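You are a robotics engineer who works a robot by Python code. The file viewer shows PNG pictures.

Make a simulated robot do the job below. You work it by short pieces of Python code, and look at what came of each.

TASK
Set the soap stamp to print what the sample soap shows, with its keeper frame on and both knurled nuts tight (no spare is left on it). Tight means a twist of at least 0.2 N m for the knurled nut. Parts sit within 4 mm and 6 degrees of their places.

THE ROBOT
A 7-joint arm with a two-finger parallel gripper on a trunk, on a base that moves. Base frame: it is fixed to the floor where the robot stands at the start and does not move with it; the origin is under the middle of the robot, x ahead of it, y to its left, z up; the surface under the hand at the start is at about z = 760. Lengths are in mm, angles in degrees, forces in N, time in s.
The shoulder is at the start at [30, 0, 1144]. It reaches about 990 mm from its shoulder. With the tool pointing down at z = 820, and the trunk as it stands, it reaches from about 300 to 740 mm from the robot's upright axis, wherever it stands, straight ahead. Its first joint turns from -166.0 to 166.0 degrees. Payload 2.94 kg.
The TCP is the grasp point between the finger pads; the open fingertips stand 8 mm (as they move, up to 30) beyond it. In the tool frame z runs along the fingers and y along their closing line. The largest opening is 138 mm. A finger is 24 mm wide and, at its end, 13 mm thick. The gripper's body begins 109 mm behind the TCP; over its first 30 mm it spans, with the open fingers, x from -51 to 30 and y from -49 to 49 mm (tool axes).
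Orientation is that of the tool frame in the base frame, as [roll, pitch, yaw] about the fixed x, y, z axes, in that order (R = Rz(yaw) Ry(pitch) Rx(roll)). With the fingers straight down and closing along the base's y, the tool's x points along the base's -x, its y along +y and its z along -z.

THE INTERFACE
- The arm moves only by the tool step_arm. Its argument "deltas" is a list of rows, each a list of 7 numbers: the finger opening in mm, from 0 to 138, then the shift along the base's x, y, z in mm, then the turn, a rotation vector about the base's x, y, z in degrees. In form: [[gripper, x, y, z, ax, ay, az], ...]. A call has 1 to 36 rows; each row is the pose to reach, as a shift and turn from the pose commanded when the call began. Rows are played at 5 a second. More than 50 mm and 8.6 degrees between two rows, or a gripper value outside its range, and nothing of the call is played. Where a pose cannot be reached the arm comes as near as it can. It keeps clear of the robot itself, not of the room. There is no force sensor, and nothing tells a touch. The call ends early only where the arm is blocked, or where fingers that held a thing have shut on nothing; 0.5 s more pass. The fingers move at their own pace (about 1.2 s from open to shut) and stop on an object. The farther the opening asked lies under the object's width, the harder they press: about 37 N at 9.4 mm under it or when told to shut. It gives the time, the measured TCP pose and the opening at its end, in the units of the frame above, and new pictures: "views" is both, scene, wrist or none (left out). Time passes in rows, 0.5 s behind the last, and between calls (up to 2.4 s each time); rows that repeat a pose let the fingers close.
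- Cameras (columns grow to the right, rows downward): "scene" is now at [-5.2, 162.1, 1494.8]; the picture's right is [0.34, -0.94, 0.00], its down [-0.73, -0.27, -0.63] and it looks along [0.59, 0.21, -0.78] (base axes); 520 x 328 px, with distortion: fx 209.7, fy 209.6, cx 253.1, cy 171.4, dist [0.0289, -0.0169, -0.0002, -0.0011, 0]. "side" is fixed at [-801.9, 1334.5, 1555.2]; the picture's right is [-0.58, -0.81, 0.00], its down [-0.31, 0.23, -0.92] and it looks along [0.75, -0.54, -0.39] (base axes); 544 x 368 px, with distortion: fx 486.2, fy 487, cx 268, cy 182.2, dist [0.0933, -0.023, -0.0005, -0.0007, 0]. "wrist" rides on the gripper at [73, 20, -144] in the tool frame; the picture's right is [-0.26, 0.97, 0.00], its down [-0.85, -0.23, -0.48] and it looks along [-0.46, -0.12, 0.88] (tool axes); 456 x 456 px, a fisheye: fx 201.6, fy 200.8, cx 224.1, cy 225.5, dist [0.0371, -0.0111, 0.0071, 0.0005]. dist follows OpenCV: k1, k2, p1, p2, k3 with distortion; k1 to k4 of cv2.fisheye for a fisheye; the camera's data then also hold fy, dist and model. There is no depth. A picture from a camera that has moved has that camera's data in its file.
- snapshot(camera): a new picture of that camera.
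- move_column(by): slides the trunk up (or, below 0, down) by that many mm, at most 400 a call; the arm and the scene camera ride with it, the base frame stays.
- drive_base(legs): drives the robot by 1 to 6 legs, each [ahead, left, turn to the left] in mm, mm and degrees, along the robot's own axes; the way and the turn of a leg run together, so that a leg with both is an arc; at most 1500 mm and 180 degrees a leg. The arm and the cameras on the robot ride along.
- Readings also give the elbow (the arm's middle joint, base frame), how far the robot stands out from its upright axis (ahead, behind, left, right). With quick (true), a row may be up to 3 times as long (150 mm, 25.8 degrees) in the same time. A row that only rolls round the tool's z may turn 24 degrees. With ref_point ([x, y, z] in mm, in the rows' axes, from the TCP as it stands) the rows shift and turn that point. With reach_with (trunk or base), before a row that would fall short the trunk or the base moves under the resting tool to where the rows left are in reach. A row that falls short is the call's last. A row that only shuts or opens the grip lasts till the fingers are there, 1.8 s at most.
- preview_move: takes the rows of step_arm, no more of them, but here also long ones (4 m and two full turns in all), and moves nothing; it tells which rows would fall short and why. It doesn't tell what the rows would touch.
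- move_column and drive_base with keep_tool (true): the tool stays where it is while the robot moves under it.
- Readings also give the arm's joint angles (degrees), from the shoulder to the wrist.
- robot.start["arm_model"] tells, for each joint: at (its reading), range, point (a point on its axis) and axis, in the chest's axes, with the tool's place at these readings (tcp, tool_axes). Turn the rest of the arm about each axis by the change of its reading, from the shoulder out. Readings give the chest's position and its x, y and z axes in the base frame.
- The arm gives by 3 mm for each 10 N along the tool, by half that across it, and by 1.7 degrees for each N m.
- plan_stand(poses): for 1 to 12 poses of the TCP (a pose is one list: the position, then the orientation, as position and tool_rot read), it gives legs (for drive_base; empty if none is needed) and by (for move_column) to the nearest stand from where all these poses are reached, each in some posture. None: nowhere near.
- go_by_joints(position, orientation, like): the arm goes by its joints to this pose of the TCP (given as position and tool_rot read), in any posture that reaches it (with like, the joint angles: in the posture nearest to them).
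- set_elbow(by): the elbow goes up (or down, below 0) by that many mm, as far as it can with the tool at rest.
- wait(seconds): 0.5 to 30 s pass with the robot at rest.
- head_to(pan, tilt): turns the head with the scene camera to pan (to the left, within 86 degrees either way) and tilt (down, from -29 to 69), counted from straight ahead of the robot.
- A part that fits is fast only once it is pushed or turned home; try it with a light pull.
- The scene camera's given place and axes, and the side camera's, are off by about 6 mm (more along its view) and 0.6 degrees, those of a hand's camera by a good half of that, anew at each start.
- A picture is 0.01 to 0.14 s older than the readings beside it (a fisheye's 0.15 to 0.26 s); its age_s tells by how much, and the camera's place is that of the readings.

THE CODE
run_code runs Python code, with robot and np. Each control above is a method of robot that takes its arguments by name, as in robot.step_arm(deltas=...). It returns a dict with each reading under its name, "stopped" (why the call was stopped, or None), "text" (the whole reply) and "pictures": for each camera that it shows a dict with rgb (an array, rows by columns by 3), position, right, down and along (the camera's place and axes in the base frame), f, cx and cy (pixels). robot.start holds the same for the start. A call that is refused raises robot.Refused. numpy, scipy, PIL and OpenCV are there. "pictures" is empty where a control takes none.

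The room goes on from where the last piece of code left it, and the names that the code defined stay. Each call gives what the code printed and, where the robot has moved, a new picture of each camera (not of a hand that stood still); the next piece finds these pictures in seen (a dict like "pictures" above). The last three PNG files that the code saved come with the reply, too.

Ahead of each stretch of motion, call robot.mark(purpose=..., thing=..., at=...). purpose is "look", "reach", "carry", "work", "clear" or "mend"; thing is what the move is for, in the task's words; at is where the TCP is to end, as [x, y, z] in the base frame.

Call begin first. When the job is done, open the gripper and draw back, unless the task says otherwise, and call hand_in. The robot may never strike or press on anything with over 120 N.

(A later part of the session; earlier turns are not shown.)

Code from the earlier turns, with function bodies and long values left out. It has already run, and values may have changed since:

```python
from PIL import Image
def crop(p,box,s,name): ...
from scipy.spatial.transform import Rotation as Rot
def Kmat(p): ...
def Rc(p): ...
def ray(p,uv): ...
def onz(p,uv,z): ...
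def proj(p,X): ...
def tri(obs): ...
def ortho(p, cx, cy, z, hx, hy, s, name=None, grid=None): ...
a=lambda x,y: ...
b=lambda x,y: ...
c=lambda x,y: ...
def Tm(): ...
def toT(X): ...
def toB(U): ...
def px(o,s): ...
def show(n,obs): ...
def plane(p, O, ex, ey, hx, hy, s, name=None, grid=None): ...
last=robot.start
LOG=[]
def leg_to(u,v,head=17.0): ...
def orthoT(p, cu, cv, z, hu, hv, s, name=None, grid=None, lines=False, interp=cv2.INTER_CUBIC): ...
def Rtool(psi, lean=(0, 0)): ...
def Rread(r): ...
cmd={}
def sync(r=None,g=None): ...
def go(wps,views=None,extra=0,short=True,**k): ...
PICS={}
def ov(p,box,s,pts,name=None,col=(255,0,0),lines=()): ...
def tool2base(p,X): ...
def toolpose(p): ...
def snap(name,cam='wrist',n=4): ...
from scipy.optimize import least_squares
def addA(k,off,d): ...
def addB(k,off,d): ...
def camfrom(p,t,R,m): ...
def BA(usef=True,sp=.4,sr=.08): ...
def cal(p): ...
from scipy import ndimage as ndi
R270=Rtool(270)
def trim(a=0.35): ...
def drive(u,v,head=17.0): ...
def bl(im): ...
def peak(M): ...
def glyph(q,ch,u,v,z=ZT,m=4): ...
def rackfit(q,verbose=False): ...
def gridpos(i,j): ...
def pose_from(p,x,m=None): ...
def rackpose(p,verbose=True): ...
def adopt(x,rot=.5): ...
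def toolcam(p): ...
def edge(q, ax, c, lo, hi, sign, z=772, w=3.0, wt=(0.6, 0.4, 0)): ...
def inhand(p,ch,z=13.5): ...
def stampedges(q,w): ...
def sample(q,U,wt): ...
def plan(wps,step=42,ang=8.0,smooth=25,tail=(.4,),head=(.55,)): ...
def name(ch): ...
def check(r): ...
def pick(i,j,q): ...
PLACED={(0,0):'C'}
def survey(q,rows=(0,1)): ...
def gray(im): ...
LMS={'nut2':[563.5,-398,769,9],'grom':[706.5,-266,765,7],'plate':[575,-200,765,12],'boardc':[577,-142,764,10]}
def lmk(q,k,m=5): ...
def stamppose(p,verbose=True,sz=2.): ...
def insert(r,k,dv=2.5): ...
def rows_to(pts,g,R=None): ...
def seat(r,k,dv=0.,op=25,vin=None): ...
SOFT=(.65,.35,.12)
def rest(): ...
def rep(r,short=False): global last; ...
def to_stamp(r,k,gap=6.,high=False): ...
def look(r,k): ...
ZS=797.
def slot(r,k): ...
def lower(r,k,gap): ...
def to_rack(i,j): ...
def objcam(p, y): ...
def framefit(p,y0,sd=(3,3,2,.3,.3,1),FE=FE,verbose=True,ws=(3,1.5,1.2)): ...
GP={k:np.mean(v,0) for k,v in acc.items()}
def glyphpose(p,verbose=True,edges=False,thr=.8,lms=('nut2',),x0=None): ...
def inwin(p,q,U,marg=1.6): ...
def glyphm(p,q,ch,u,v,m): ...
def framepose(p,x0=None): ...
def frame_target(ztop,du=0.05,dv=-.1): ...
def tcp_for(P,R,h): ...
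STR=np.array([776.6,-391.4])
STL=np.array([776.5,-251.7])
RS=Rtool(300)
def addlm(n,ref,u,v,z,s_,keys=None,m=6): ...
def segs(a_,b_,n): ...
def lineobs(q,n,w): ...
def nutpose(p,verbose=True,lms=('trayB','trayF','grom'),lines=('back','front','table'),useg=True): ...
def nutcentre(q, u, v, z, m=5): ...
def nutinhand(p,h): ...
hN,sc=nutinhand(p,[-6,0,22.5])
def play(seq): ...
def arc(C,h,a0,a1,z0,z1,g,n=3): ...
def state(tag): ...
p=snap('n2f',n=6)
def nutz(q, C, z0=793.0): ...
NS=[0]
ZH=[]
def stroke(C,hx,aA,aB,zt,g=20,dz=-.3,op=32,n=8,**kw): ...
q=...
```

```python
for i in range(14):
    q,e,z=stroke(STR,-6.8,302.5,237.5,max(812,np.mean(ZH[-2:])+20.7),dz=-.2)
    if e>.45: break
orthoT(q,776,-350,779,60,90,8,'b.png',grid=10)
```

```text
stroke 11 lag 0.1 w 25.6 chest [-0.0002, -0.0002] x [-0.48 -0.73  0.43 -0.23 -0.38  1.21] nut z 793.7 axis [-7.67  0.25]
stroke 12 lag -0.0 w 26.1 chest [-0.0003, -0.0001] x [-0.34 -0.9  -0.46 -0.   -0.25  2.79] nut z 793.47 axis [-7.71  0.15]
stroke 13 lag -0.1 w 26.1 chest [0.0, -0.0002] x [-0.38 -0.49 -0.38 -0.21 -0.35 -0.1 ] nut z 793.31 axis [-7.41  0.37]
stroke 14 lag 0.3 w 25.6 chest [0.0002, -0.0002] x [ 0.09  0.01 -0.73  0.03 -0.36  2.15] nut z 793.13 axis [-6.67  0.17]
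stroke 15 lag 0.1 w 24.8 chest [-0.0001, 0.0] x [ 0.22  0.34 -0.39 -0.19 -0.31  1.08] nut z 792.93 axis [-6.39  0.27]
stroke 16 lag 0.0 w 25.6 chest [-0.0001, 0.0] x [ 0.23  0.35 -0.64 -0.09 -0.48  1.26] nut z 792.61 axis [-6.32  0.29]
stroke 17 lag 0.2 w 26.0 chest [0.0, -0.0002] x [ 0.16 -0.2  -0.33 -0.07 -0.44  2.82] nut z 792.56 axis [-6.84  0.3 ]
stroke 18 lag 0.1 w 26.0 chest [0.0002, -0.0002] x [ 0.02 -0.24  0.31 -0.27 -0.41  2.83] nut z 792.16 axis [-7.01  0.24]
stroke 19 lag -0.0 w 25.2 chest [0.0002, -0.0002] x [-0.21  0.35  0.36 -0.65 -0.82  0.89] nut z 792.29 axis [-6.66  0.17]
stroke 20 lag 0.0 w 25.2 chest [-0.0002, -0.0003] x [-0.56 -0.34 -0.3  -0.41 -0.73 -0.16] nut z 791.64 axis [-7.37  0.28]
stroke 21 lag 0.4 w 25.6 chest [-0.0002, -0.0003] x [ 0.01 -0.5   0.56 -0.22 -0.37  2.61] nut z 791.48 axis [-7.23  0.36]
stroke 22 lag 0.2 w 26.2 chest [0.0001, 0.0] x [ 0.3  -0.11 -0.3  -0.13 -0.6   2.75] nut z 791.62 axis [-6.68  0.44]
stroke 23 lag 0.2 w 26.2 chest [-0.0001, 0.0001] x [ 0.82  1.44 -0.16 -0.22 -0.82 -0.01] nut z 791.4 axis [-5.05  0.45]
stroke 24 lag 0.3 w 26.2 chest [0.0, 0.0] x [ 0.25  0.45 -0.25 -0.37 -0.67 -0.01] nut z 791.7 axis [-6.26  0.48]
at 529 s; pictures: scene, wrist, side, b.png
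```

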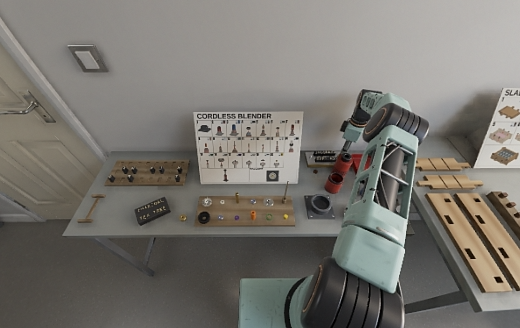

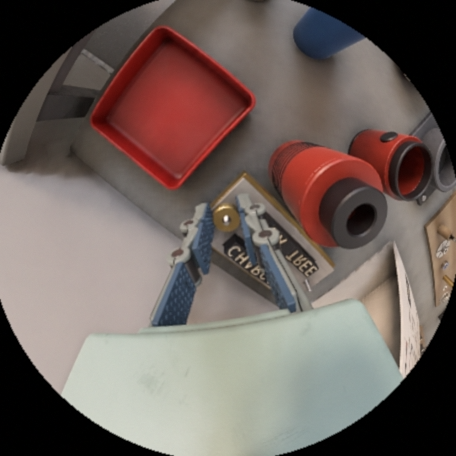

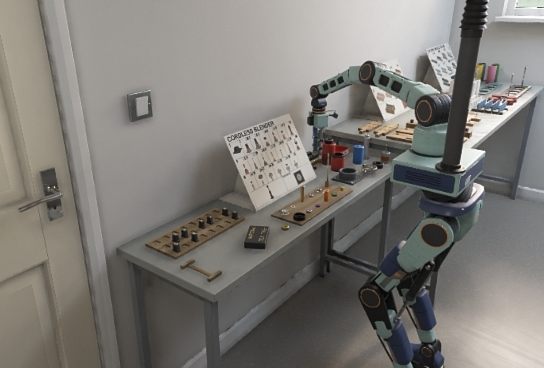

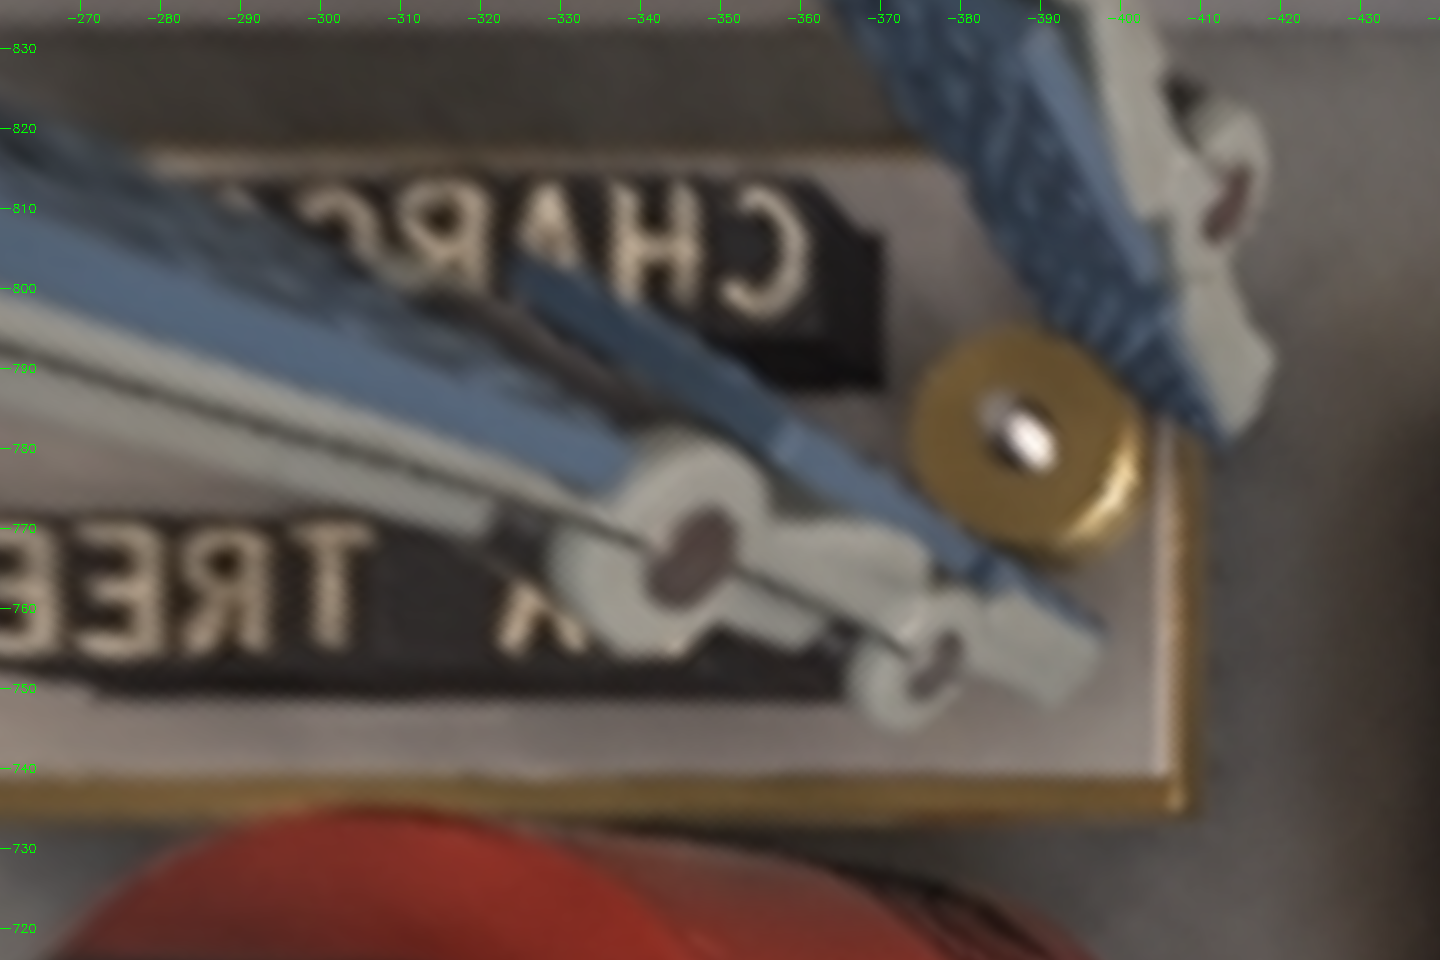

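```python
q,e,z=stroke(STR,-6.,298,242,812.2,g=13,dz=0,n=10)
rest(); state('held'); p=snap('t1'); q,x=nutpose(p)
print([ (L_['tool_rot'][2],L_['joint angles'][6],L_['width']) for L_ in LOG[-3:]])
```

```text
stroke 25 lag 0.4 w 24.7 chest [-0.0003, 0.0] x [-0.67 -0.71 -0.41 -0.22 -0.95  0.22] nut z 791.58 axis [-6.86  0.29]
held t 536.0 pos err [ 0.22  0.29 -0.28] rot err [-0.05 -0.09  0.4 ] w 24.7 chest [-0.0003, 0.0, 1.0] j7 -80.1
fit n 5 1 14 x [-0.52 -0.62 -0.15 -0.17 -0.82  0.04] chi 0.75 tcp [ 773.29 -397.65  811.92]
[(-105.2, -75.2, 26.2), (-100.6, -80.1, 24.7), (-100.6, -80.1, 24.7)]
at 536 s; pictures: scene, wrist, side
```

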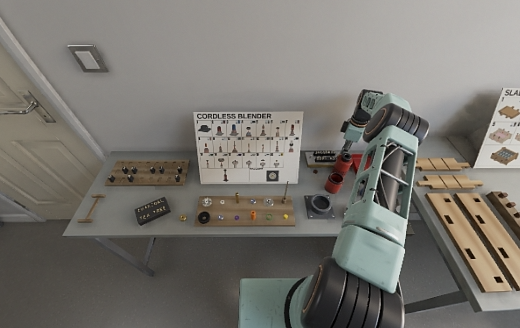

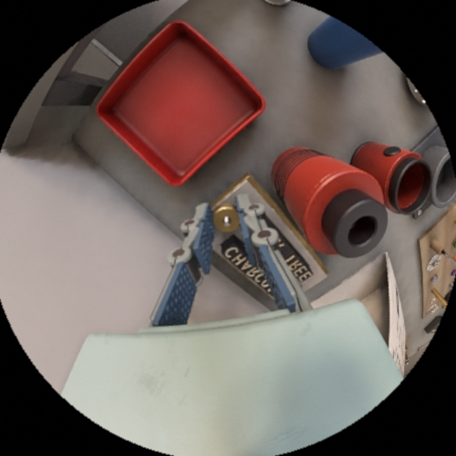

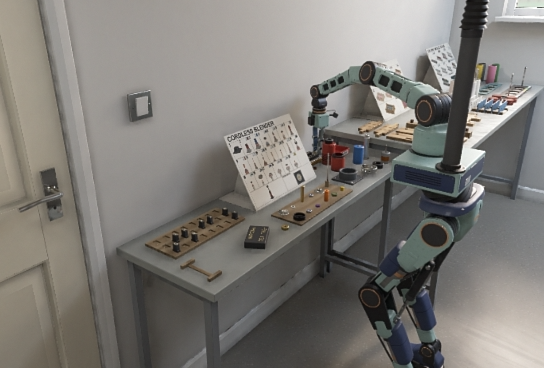

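```python
h=np.array([-6.,.25,0]); zc=toT(cmd['p'])[2]; c_=toT(cmd['p']+cmd['R'].apply(h))[:2]
play(arc(c_,h,242,237,zc,zc,13,n=2)); state('more'); rest(); state('rest')
p=snap('t2'); q,x=nutpose(p)
```

```text
more t 536.6 pos err [ 0.54  0.61 -0.28] rot err [-0.06  0.28  1.2 ] w 25.3 chest [0.0, 0.0, 1.0] j7 -76.1
rest t 537.1 pos err [ 0.54  0.61 -0.28] rot err [-0.06  0.28  1.  ] w 25.3 chest [0.0, -0.0001, 1.0] j7 -75.9
fit n 5 1 10 x [-0.13 -0.42 -0.28 -0.2  -0.45  0.63] chi 0.67 tcp [ 773.21 -397.2   811.8 ]
at 537 s; pictures: scene, wrist, side
```

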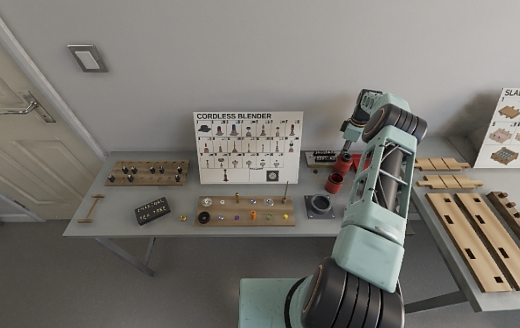

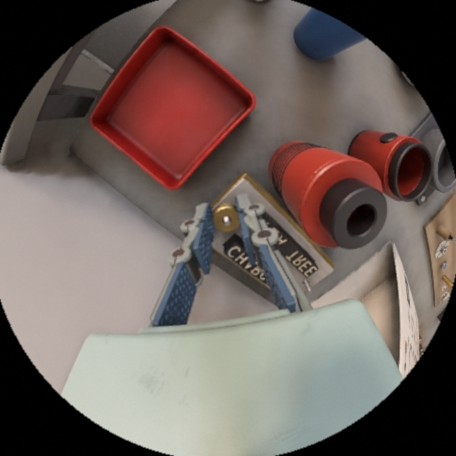

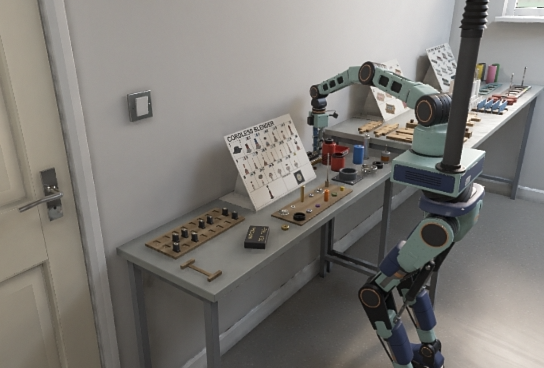

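```python
ps=snap('sd1','side',8); pc=snap('sc1','scene',8)
O=cmd['p']+[0,0,130]; ims=[]
for p in (pc,ps):
    d=O-p['position']; d/=np.linalg.norm(d); ex=np.cross(d,[0,0,1]);ex/=np.linalg.norm(ex); ey=np.cross(ex,d)
    ims.append(plane(p,O,ex,ey,120,140,3,grid=20))
Image.fromarray(np.hstack(ims)).save('a.png')
crop(PICS['st0'],(190,220,340,330),7,'b.png')
Image.fromarray(np.hstack([plane(nutpose(PICS[k],False)[0],toB([740,-180,890]),toB([1,0,0]),[0,0,1],130,140,3,grid=20) for k in ('t2','sh07')])).save('c.png')
```

```text
at 537 s; pictures: a.png, b.png, c.png
```

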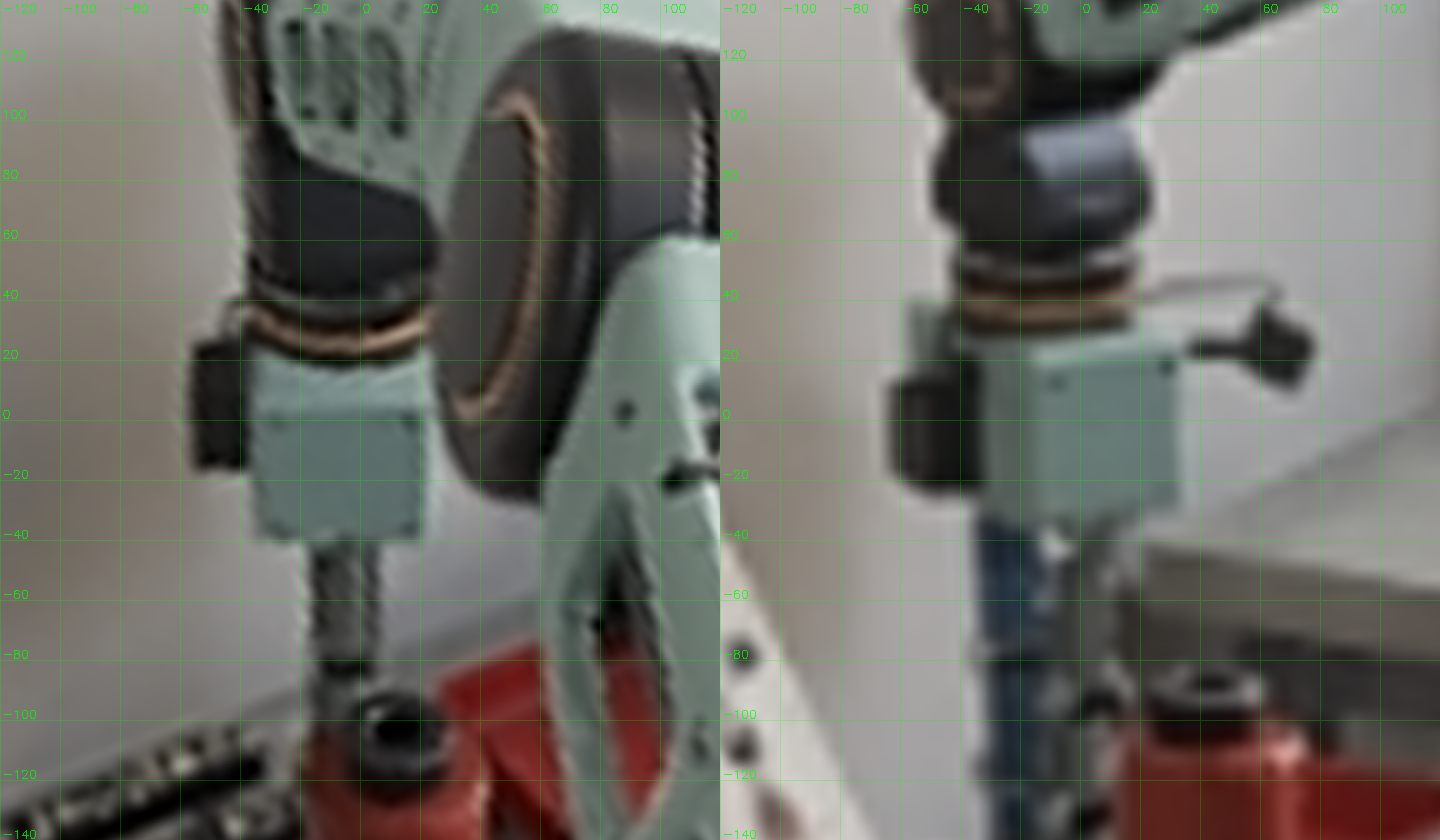

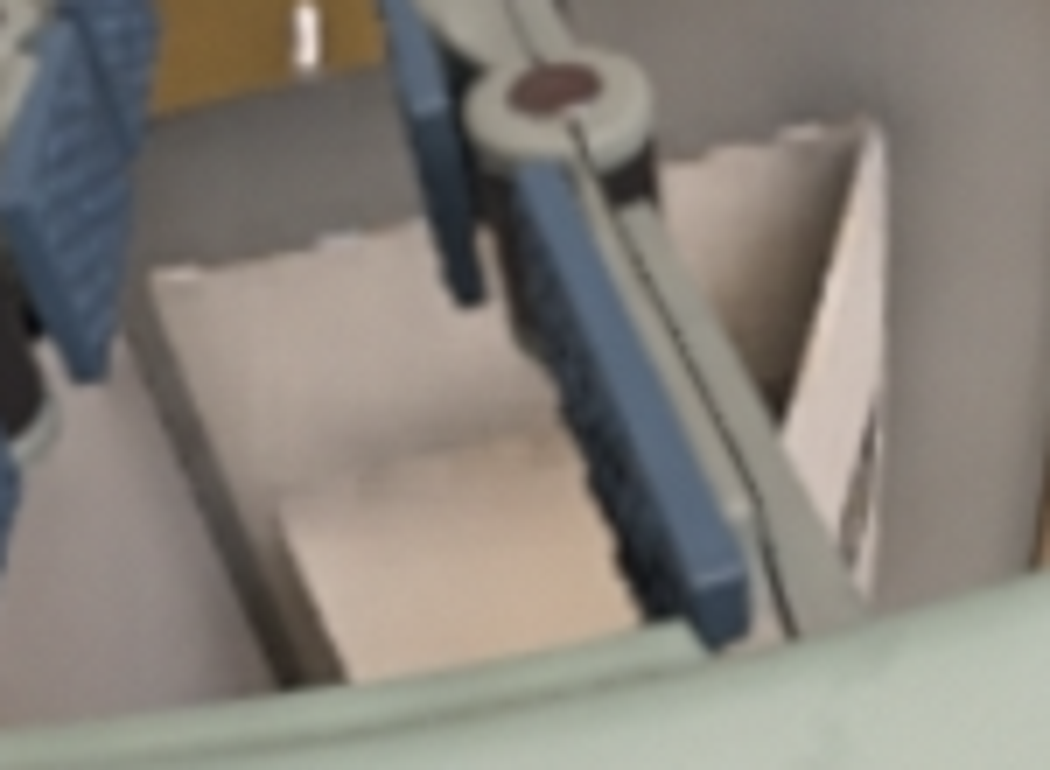

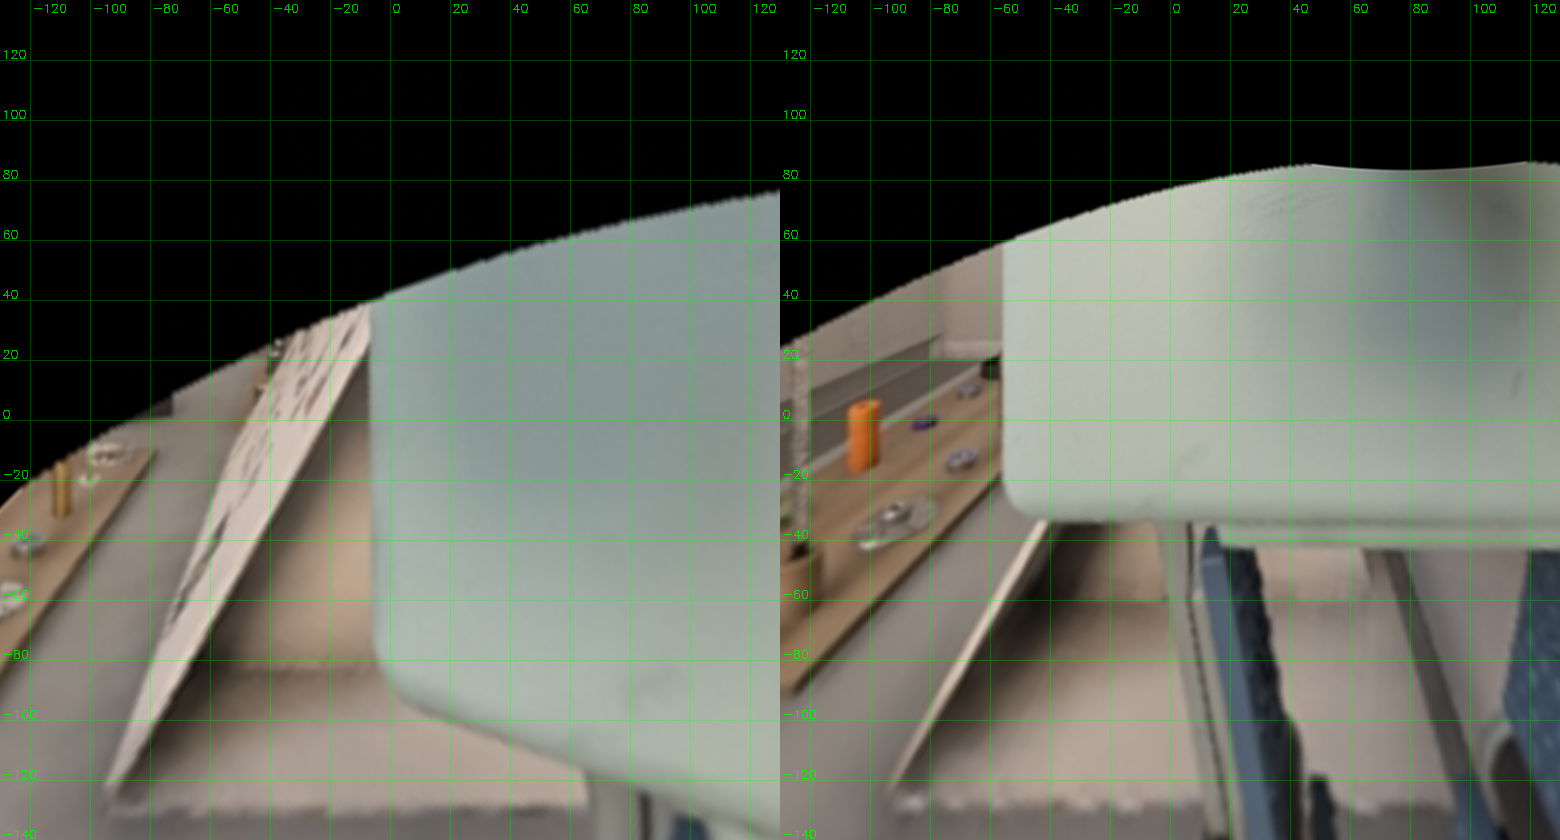

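```python
robot.mark(purpose='clear',thing='knurled nut',at=list(cmd['p']+[0,0,110]))
check(go([(None,None,31)])); state('open'); p=snap('t3'); q,x=nutpose(p); print(nutz(q,STR))
NX=6.5
tg=tcp_for([480.3,285.5,770],R270,[NX,0,22.5])
robot.mark(purpose='reach',thing='second knurled nut',at=list(toB(tg)))
u,v,z=toT(cmd['p'])
w=[([u,v,850],None,None),([u,v,935],None,40),([690,-320,965],Rtool(250),None),([615,-110,965],R270,None),([500,240,900],R270,None),([tg[0],tg[1],855],R270,None),([tg[0],tg[1],810],R270,None)]
rows=plan(w,head=(.3,.7),tail=SOFT)[0]; print(len(rows),robot.preview_move(deltas=rows)['text'])
check(go(w,head=(.3,.7),tail=SOFT,short=False)); rest(); trim()
p=snap('n1a',n=6); q=pose_from(p,np.zeros(6)); X,sc=nutcentre(q,480.3,285.5,770,m=7); print(X,sc)
orthoT(q,490,300,770,70,90,6,'a.png',grid=10)
```

```text
open t 537.6 pos err [ 1.86 -0.21 -1.08] rot err [-0.13 -0.39  0.1 ] w 31.3 chest [0.0001, 0.0, 1.0] j7 -75.0
fit n 7 1 10 x [ 1.11 -0.42  1.51 -0.19 -0.99  0.02] chi 0.97 tcp [ 774.45 -397.21  813.59]
(791.36, -0.25)
26 every row is in reach
t 543.2 stopped None tcp uvz [479.1  291.98 808.8 ] rot [-179.9, 0.0, -73.0] w 40.3 robot uv [ 116.93 -119.3 ] 16.8 chest z 1142.4
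  joints [-35.7, 52.8, 22.1, 94.5, -29.0, 38.4, -17.6] elbow [ 390.88   69.77 1336.9 ]
[481.18 284.85 770.  ] 0.9468529224395752
at 544 s; pictures: scene, wrist, side, a.png
```

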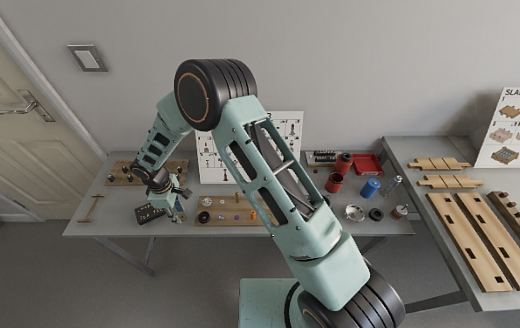

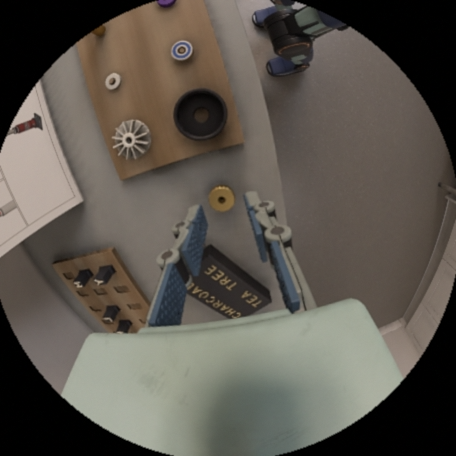

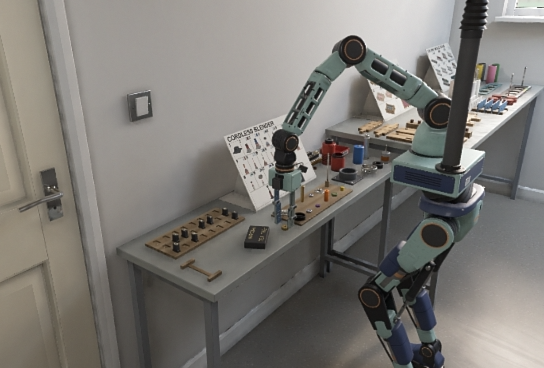

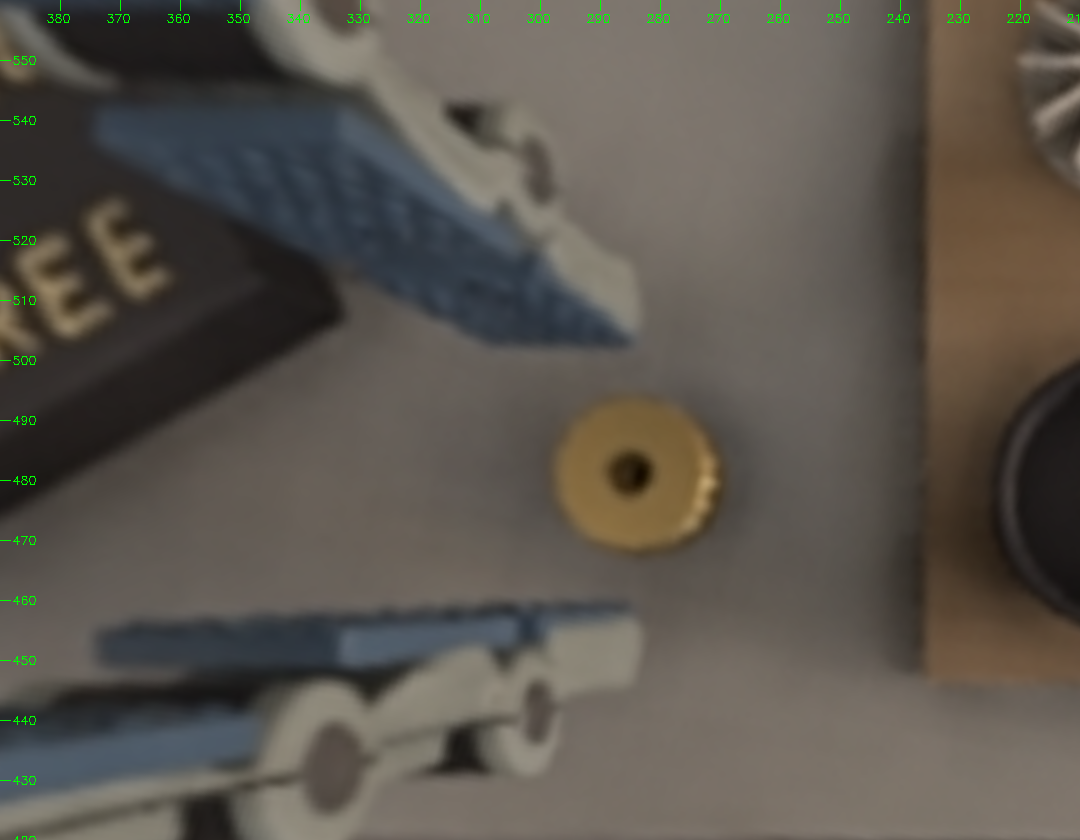

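```python
tg=tcp_for(X,R270,[NX,.2,22.7])
check(go([(tg,R270,36)],step=12,head=(.8,),tail=(.6,.15)))
check(go([(None,None,19)])); print(last['width'],toT(last['position']))
assert 23<last['width']<27.5
p=snap('n1b'); hN,sc=nutinhand(p,[NX,0,22.]); print(hN,sc)
tg2=tcp_for([*STL,815],RS,hN)
robot.mark(purpose='carry',thing='second knurled nut',at=list(toB(tg2)))
check(go([([tg[0],tg[1],860],None,None),([590,110,965],None,None),([625,-150,965],None,None),([700,-268,955],Rtool(285),None),([tg2[0],tg2[1]-4,915],RS,None),(tg2,RS,None)],head=(.3,.7),tail=SOFT,short=False)); rest(); trim()
p=snap('n1c',n=6); q,x=nutpose(p,lms=('grom',)); hN,sc=nutinhand(p,hN); print(last['width'],hN,sc,toT(q['t']+q['R'].apply(hN))-[*STL,0])
survey(q)
orthoT(q,776,-320,797,70,105,7,'a.png',grid=10)
plane(toolcam(p),[5,0,22],[0,1,0],[1,0,0],30,30,14,'c.png',grid=5)
```

```text
25.6 [481.01 292.76 792.5 ]
[ 7.65  0.61 22.  ] 0.9109408259391785
t 550.8 stopped None tcp uvz [ 774.01 -243.23  836.1 ] rot [179.9, 0.2, -42.7] w 25.6 robot uv [ 116.93 -119.3 ] 16.8 chest z 1142.6
  joints [24.9, 64.9, 27.7, 63.7, -29.7, 58.0, -116.1] elbow [ 462.7  -249.06 1269.2 ]
fit n 13 1 26 x [1.57 0.16 0.11 0.27 0.49 0.07] chi 1.8 tcp [ 775.1  -244.05  836.83]
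25.6 [ 4.99  2.28 22.  ] 0.5767400860786438 [ -1.07   2.31 814.79]
   0 0 C [-0.25 -0.51] 0.71
   0 1 H [ 0.47 -1.02] 0.95
   0 2 A [ 0.42 -1.14] 0.95
   0 3 R [ 0.5  -1.02] 0.96
   0 4 C [-0.44 -1.05] 0.95
   0 5 O [-0.09 -0.94] 0.95
   0 6 A [ 0.02 -1.14] 0.97
   0 7 L [-0.02 -0.36] 0.94
   1 0 T [0.27 0.28] 0.56
   1 1 E [-0.3  -0.21] 0.94
   1 2 A [-0.11 -0.37] 0.93
   1 4 T [ 0.45 -0.39] 0.95
   1 5 R [ 0.05 -0.36] 0.96
   1 6 E [-0.  -0.2] 0.94
   1 7 E [-0.18 -0.29] 0.9
at 551 s; pictures: scene, wrist, side, a.png, c.png
```

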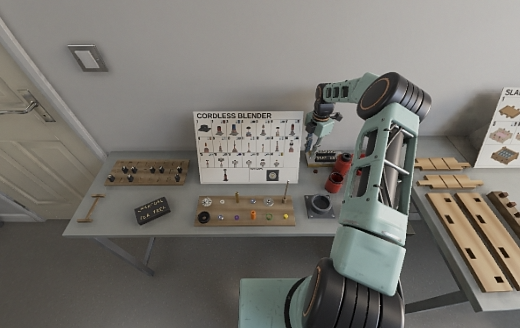

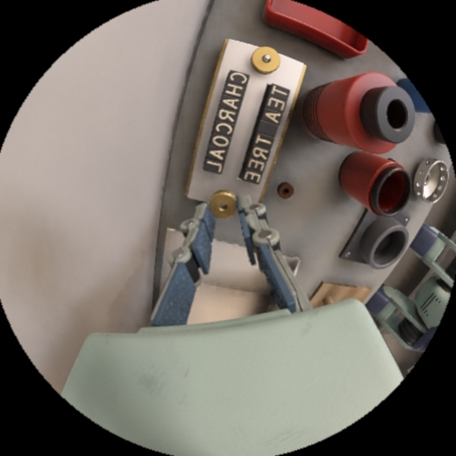

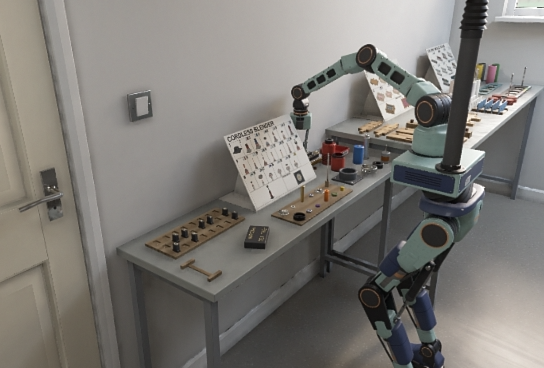

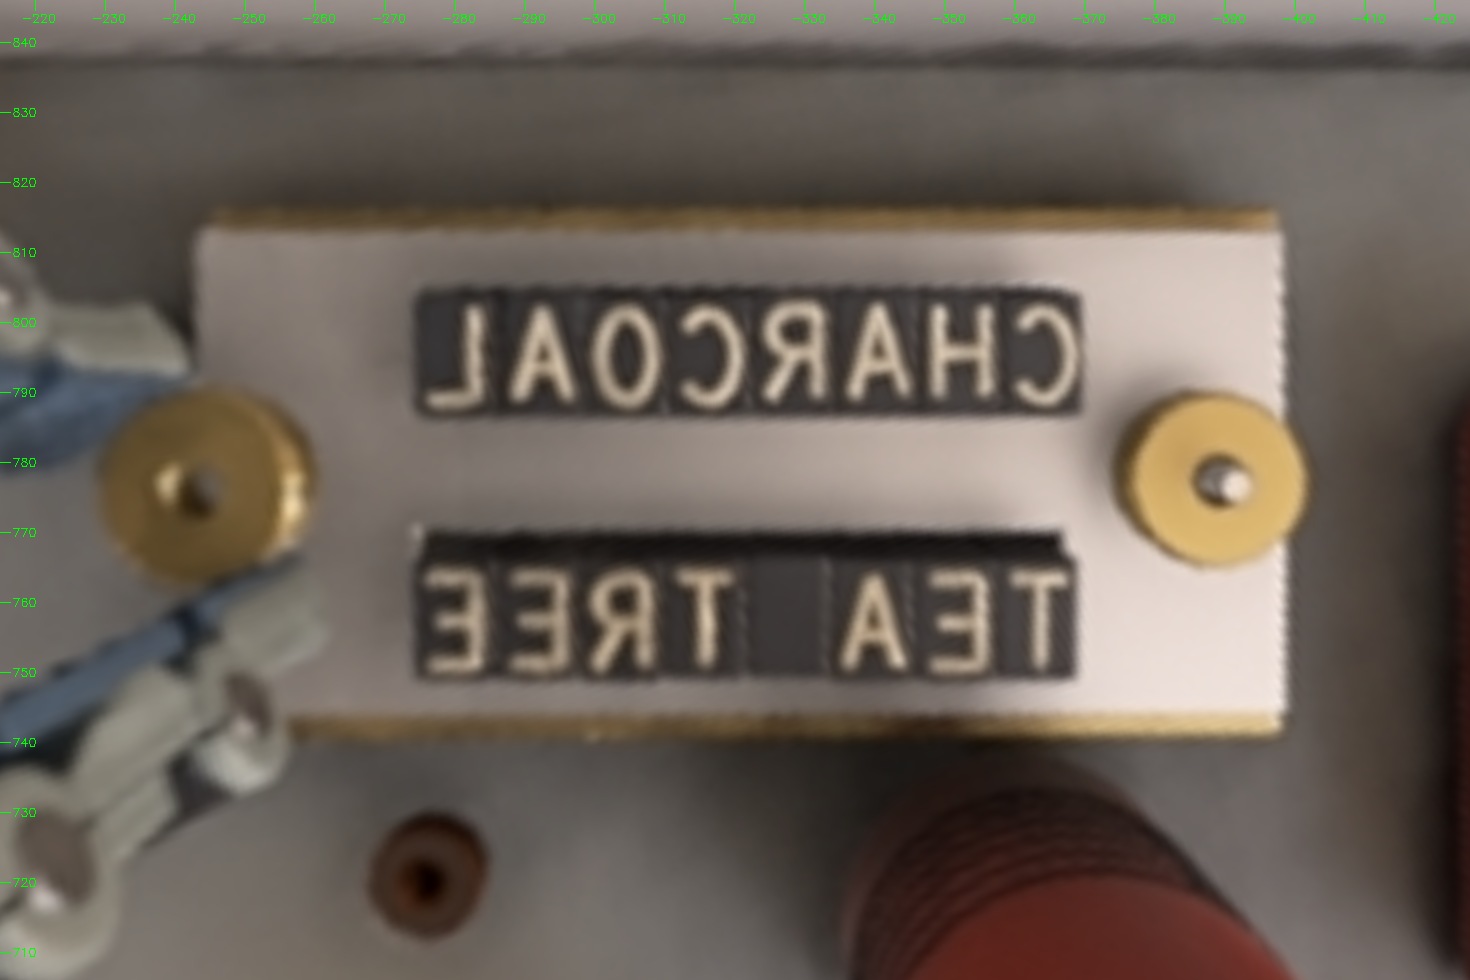

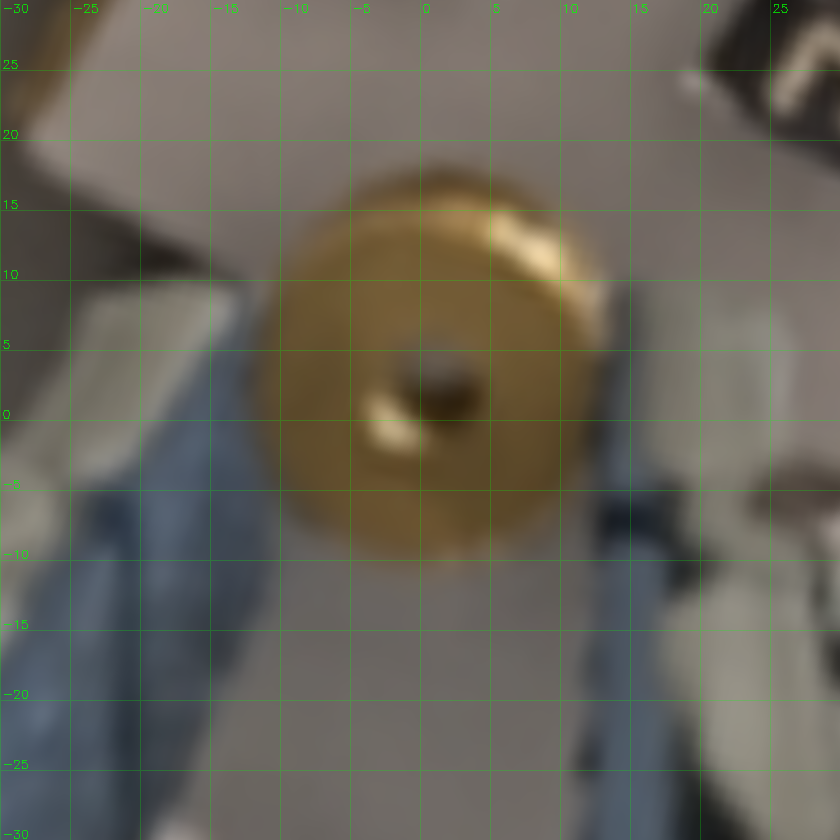

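```python
hN=np.array([7.2,.35,22.])
p=PICS['n1c']; q,x=nutpose(p,lms=('grom','trayF'))
for k in list(GP):
    g,sc=glyph(q,PLACED[k],*GP[k],ZS,m=3)
    if sc>.88: GP[k]=g
    else: GP.pop(k)
print(lmk(q,'grom')[0]-LMS['grom'][:3])
q,x=nutpose(p,lms=('grom',),lines=('front','table')); print(toT(q['t']+q['R'].apply(hN))-[*STL,0]); adopt(x)
z0=last['position'][2]
rows_to([tcp_for([*STL,z_],RS,hN) for z_ in (812,809,806.5,804,801.5)],19,RS); rest(); print(z0-last['position'][2]); state('on')
p=snap('n1d',n=4); q,x=nutpose(p,lms=('grom',),lines=('front','table')); e=toT(q['t']+q['R'].apply(hN))-[*STL,0]; print(e,nutz(q,STL,801))
if e[2]<803.5:
    adopt(x*[.5,.5,.7,0,0,0])
    rows_to([tcp_for([*STL,z_],RS,hN) for z_ in (799,796,794,793.3)],19,RS); rest(); state('down')
    p=snap('n1e',n=4); q,x=nutpose(p,lms=('grom',),lines=('front','table')); print(toT(q['t']+q['R'].apply(hN))-[*STL,0],nutz(q,STL,795))
plane(toolcam(p),[5,0,22],[0,1,0],[1,0,0],30,30,14,'c.png',grid=5)
```

```text
fit n 13 1 26 x [1.57 0.16 0.11 0.27 0.49 0.07] chi 1.8 tcp [ 775.1  -244.05  836.83]
[ 0.02 -0.34  0.  ]
fit n 13 1 17 x [ 2.16 -0.08 -0.88  0.64  1.07 -0.19] chi 1.26 tcp [ 775.69 -244.29  835.84]
[  2.04   1.26 813.7 ]
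11.0
on t 553.1 pos err [-2.52 -0.27  1.7 ] rot err [-0.45 -0.61  0.4 ] w 25.6 chest [0.0001, 0.0, 1.0] j7 -115.3
fit n 13 1 16 x [-0.23 -0.68  1.33  0.13  0.07 -0.03] chi 1.12 tcp [ 772.97 -245.97  824.83]
[ -0.26  -0.63 802.81] (801.59, 0.48)
down t 554.6 pos err [-2.62  0.08  2.6 ] rot err [-0.45 -0.61  0.4 ] w 25.6 chest [-0.0007, -0.0001, 1.0] j7 -115.2
fit n 13 1 16 x [-0.07 -0.15  1.85 -0.07  0.16 -0.09] chi 1.29 tcp [ 773.13 -245.44  817.15]
[ -0.14  -0.18 795.15] (794.85, 0.41)
at 555 s; pictures: scene, wrist, side, c.png
```

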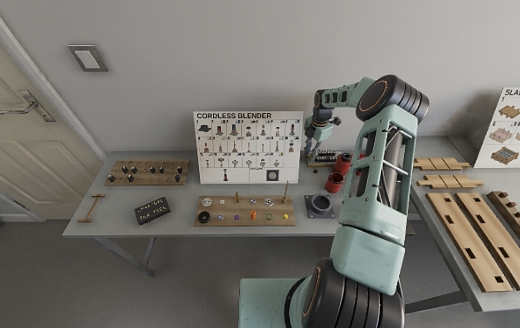

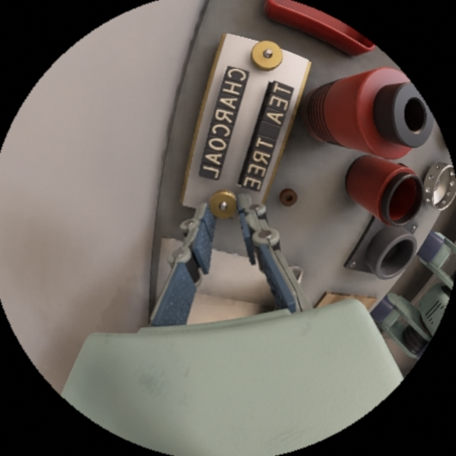

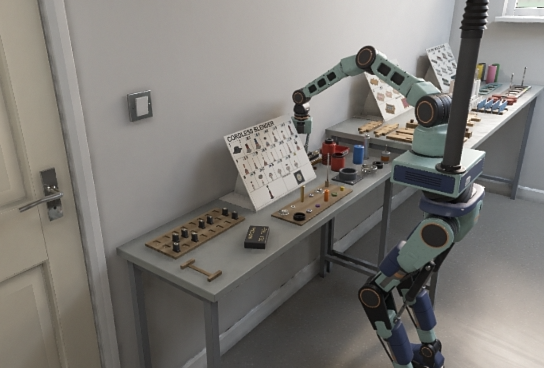

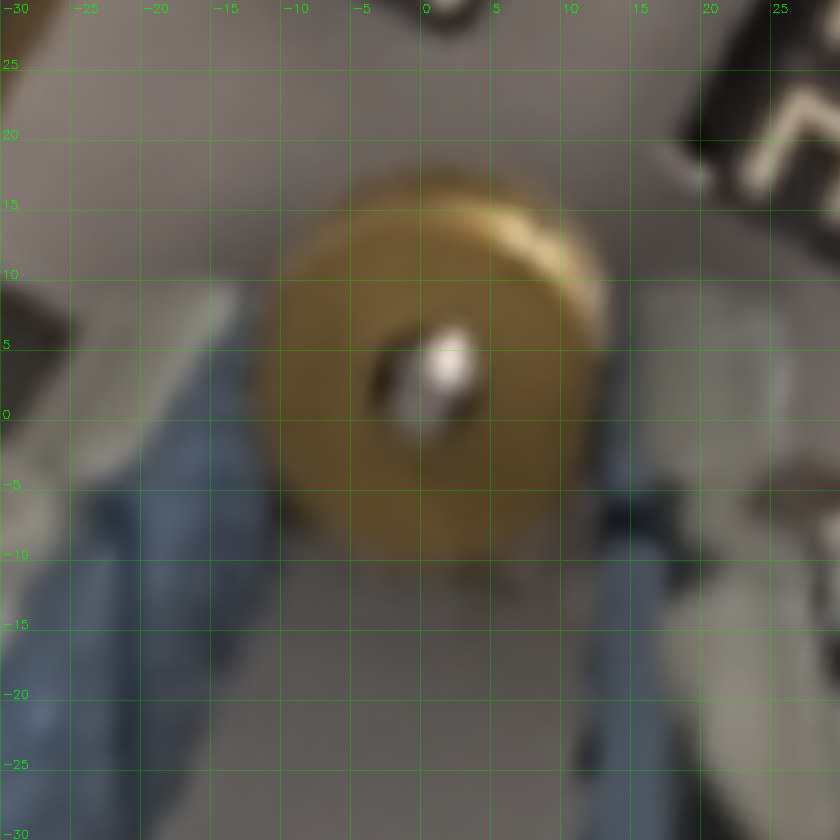

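```python
KW=dict(lms=('grom',),lines=('front','back'))
cmd['R']=Rot.from_rotvec(toB(np.radians([-.38,-.55,.2])))*cmd['R']
robot.mark(purpose='work',thing='second knurled nut',at=list(toB(tcp_for([*STL,790],Rtool(240),hN))))
play(arc(STL,hN,300,239,793.6,793.4,19,n=8)); state('first')
p=snap('n1f',n=3); q,x=nutpose(p,**KW); print(nutz(q,STL))
ZH[:]=[795.,795.]; NS[0]=100
for i in range(6):
    q,e,z=stroke(STL,6.8,302.5,237.5,max(812,np.mean(ZH[-2:])+21.3),dz=-.2,**KW)
    if e>.6: break
orthoT(q,776,-320,797,70,105,7,'a.png',grid=10)
```

```text
first t 556.8 pos err [-2.31 -0.58  3.6 ] rot err [-0.26  0.15  0.  ] w 25.6 chest [-0.0007, -0.0001, 1.0] j7 -60.4
fit n 13 1 10 x [-0.28 -0.2   2.67 -0.07  0.02 -0.04] chi 0.55 tcp [ 780.23 -245.91  818.07]
(795.37, 0.02)
stroke 101 lag -0.1 w 26.2 chest [-0.0002, -0.0002] x [-0.13 -0.18  0.69  0.01  0.03 -0.41] nut z 795.12 axis [6.58 0.18]
stroke 102 lag -0.2 w 26.2 chest [0.0005, 0.0] x [ 0.35  0.59 -0.68 -0.07  0.01 -0.48] nut z 794.58 axis [7.46 0.18]
stroke 103 lag 0.0 w 24.8 chest [0.0002, 0.0001] x [-0.11  0.66  1.38 -0.06  0.08  2.7 ] nut z 794.43 axis [7.26 0.13]
stroke 104 lag -0.2 w 24.9 chest [-0.0002, 0.0] x [ 0.37  0.57  0.38 -0.1  -0.09 -0.51] nut z 793.97 axis [7.47 0.24]
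stroke 105 lag 0.0 w 26.0 chest [0.0003, 0.0] x [ 0.06  0.22 -1.31 -0.05 -0.04 -0.21] nut z 793.92 axis [7.02 0.18]
stroke 106 lag 0.2 w 26.0 chest [-0.0001, -0.0002] x [-0.33 -0.27  0.28 -0.12 -0.01  0.06] nut z 793.81 axis [6.35 0.15]
at 589 s; pictures: scene, wrist, side, a.png
```

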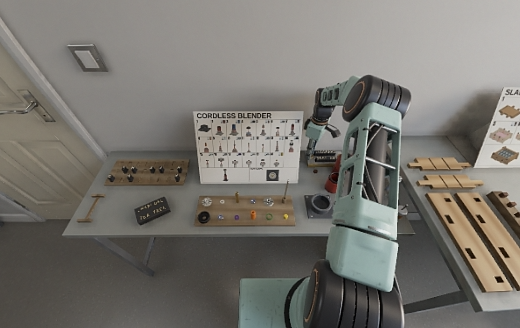

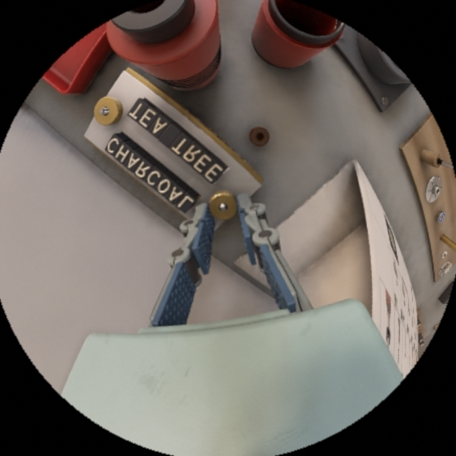

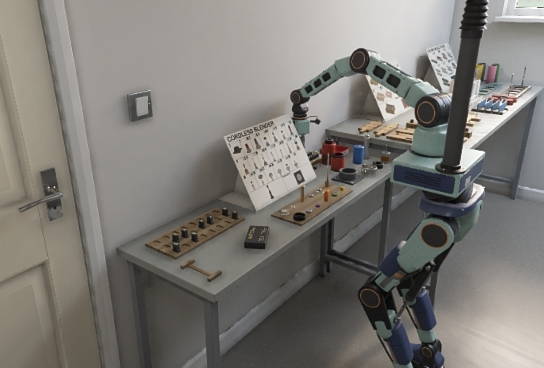

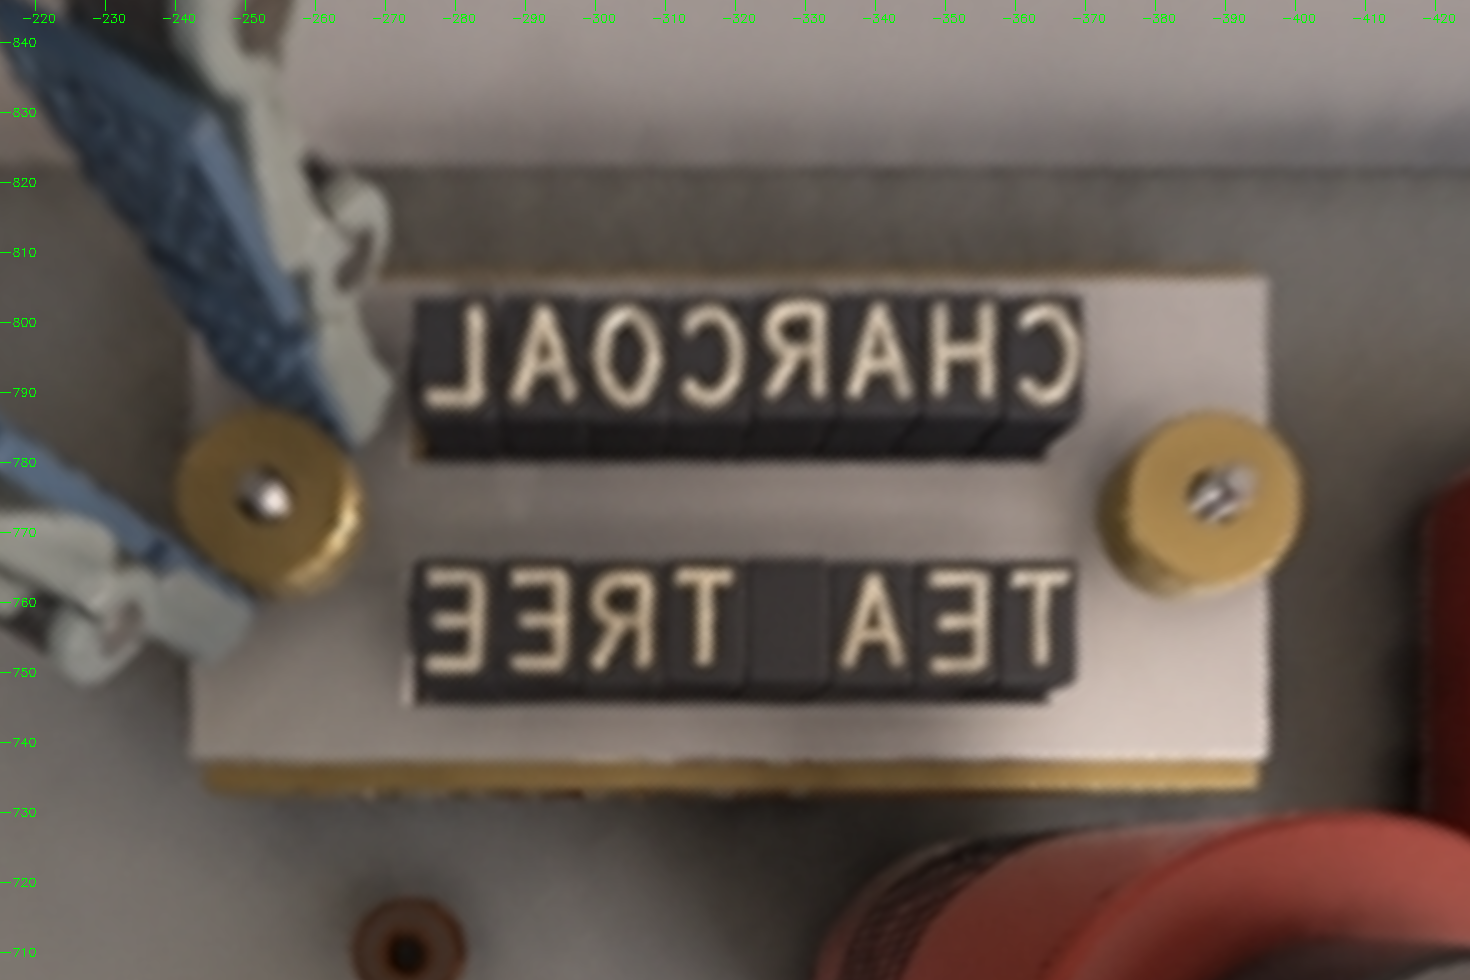

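```python
for i in range(14):
    q,e,z=stroke(STL,6.8,302.5,237.5,max(812.3,np.mean(ZH[-2:])+21.3),dz=-.2,**KW)
    if e>.55: break
orthoT(q,776,-320,797,70,105,7,'a.png',grid=10)
```

```text
stroke 107 lag -0.1 w 26.0 chest [0.0001, -0.0001] x [ 0.13  0.31  0.6  -0.06 -0.01 -0.37] nut z 793.84 axis [7.12 0.16]
stroke 108 lag 0.1 w 25.0 chest [0.0, -0.0001] x [-0.3   0.09 -0.31 -0.02  0.12  2.19] nut z 793.73 axis [6.68 0.18]
stroke 109 lag 0.1 w 25.2 chest [0.0001, -0.0001] x [-0.1   0.19 -0.09 -0.01 -0.    0.99] nut z 793.48 axis [6.91 0.19]
stroke 110 lag 0.2 w 26.0 chest [0.0001, 0.0] x [-0.15  0.15 -0.06  0.01  0.04  1.18] nut z 793.35 axis [6.84 0.17]
stroke 111 lag -0.3 w 26.0 chest [0.0001, 0.0] x [-0.12 -0.03 -0.2  -0.1  -0.01  0.04] nut z 792.89 axis [6.68 0.19]
stroke 112 lag -0.2 w 25.6 chest [0.0001, 0.0] x [-0.17  0.06  0.01 -0.    0.01  1.3 ] nut z 792.86 axis [6.75 0.22]
stroke 113 lag 0.2 w 24.8 chest [0.0001, 0.0001] x [-0.06  0.87  0.09 -0.03  0.01  2.87] nut z 792.77 axis [7.49 0.11]
stroke 114 lag 0.2 w 25.4 chest [0.0, 0.0001] x [-0.02  0.28 -0.77 -0.02  0.05  0.85] nut z 792.66 axis [7.   0.17]
stroke 115 lag -0.1 w 25.9 chest [-0.0001, -0.0001] x [-0.71 -0.34  0.64 -0.07  0.1   2.98] nut z 792.35 axis [6.09 0.13]
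stroke 116 lag -0.0 w 25.9 chest [-0.0003, -0.0001] x [-0.75 -0.46  0.44 -0.06  0.14  2.89] nut z 792.28 axis [5.96 0.14]
stroke 117 lag -0.0 w 25.5 chest [0.0001, 0.0] x [-0.19  0.28 -0.29 -0.06  0.12  2.09] nut z 792.41 axis [6.89 0.17]
stroke 118 lag -0.4 w 24.9 chest [-0.0001, -0.0001] x [-0.51 -0.43 -0.81 -0.15  0.07  1.22] nut z 791.71 axis [6.1  0.19]
stroke 119 lag 0.0 w 25.3 chest [0.0, -0.0001] x [-0.52  0.1   0.59 -0.09  0.14  3.31] nut z 791.91 axis [6.55 0.11]
stroke 120 lag 0.0 w 25.3 chest [-0.0002, 0.0] x [-0.18  0.21 -0.14 -0.04  0.08  2.03] nut z 791.62 axis [6.85 0.21]
at 658 s; pictures: scene, wrist, side, a.png
```

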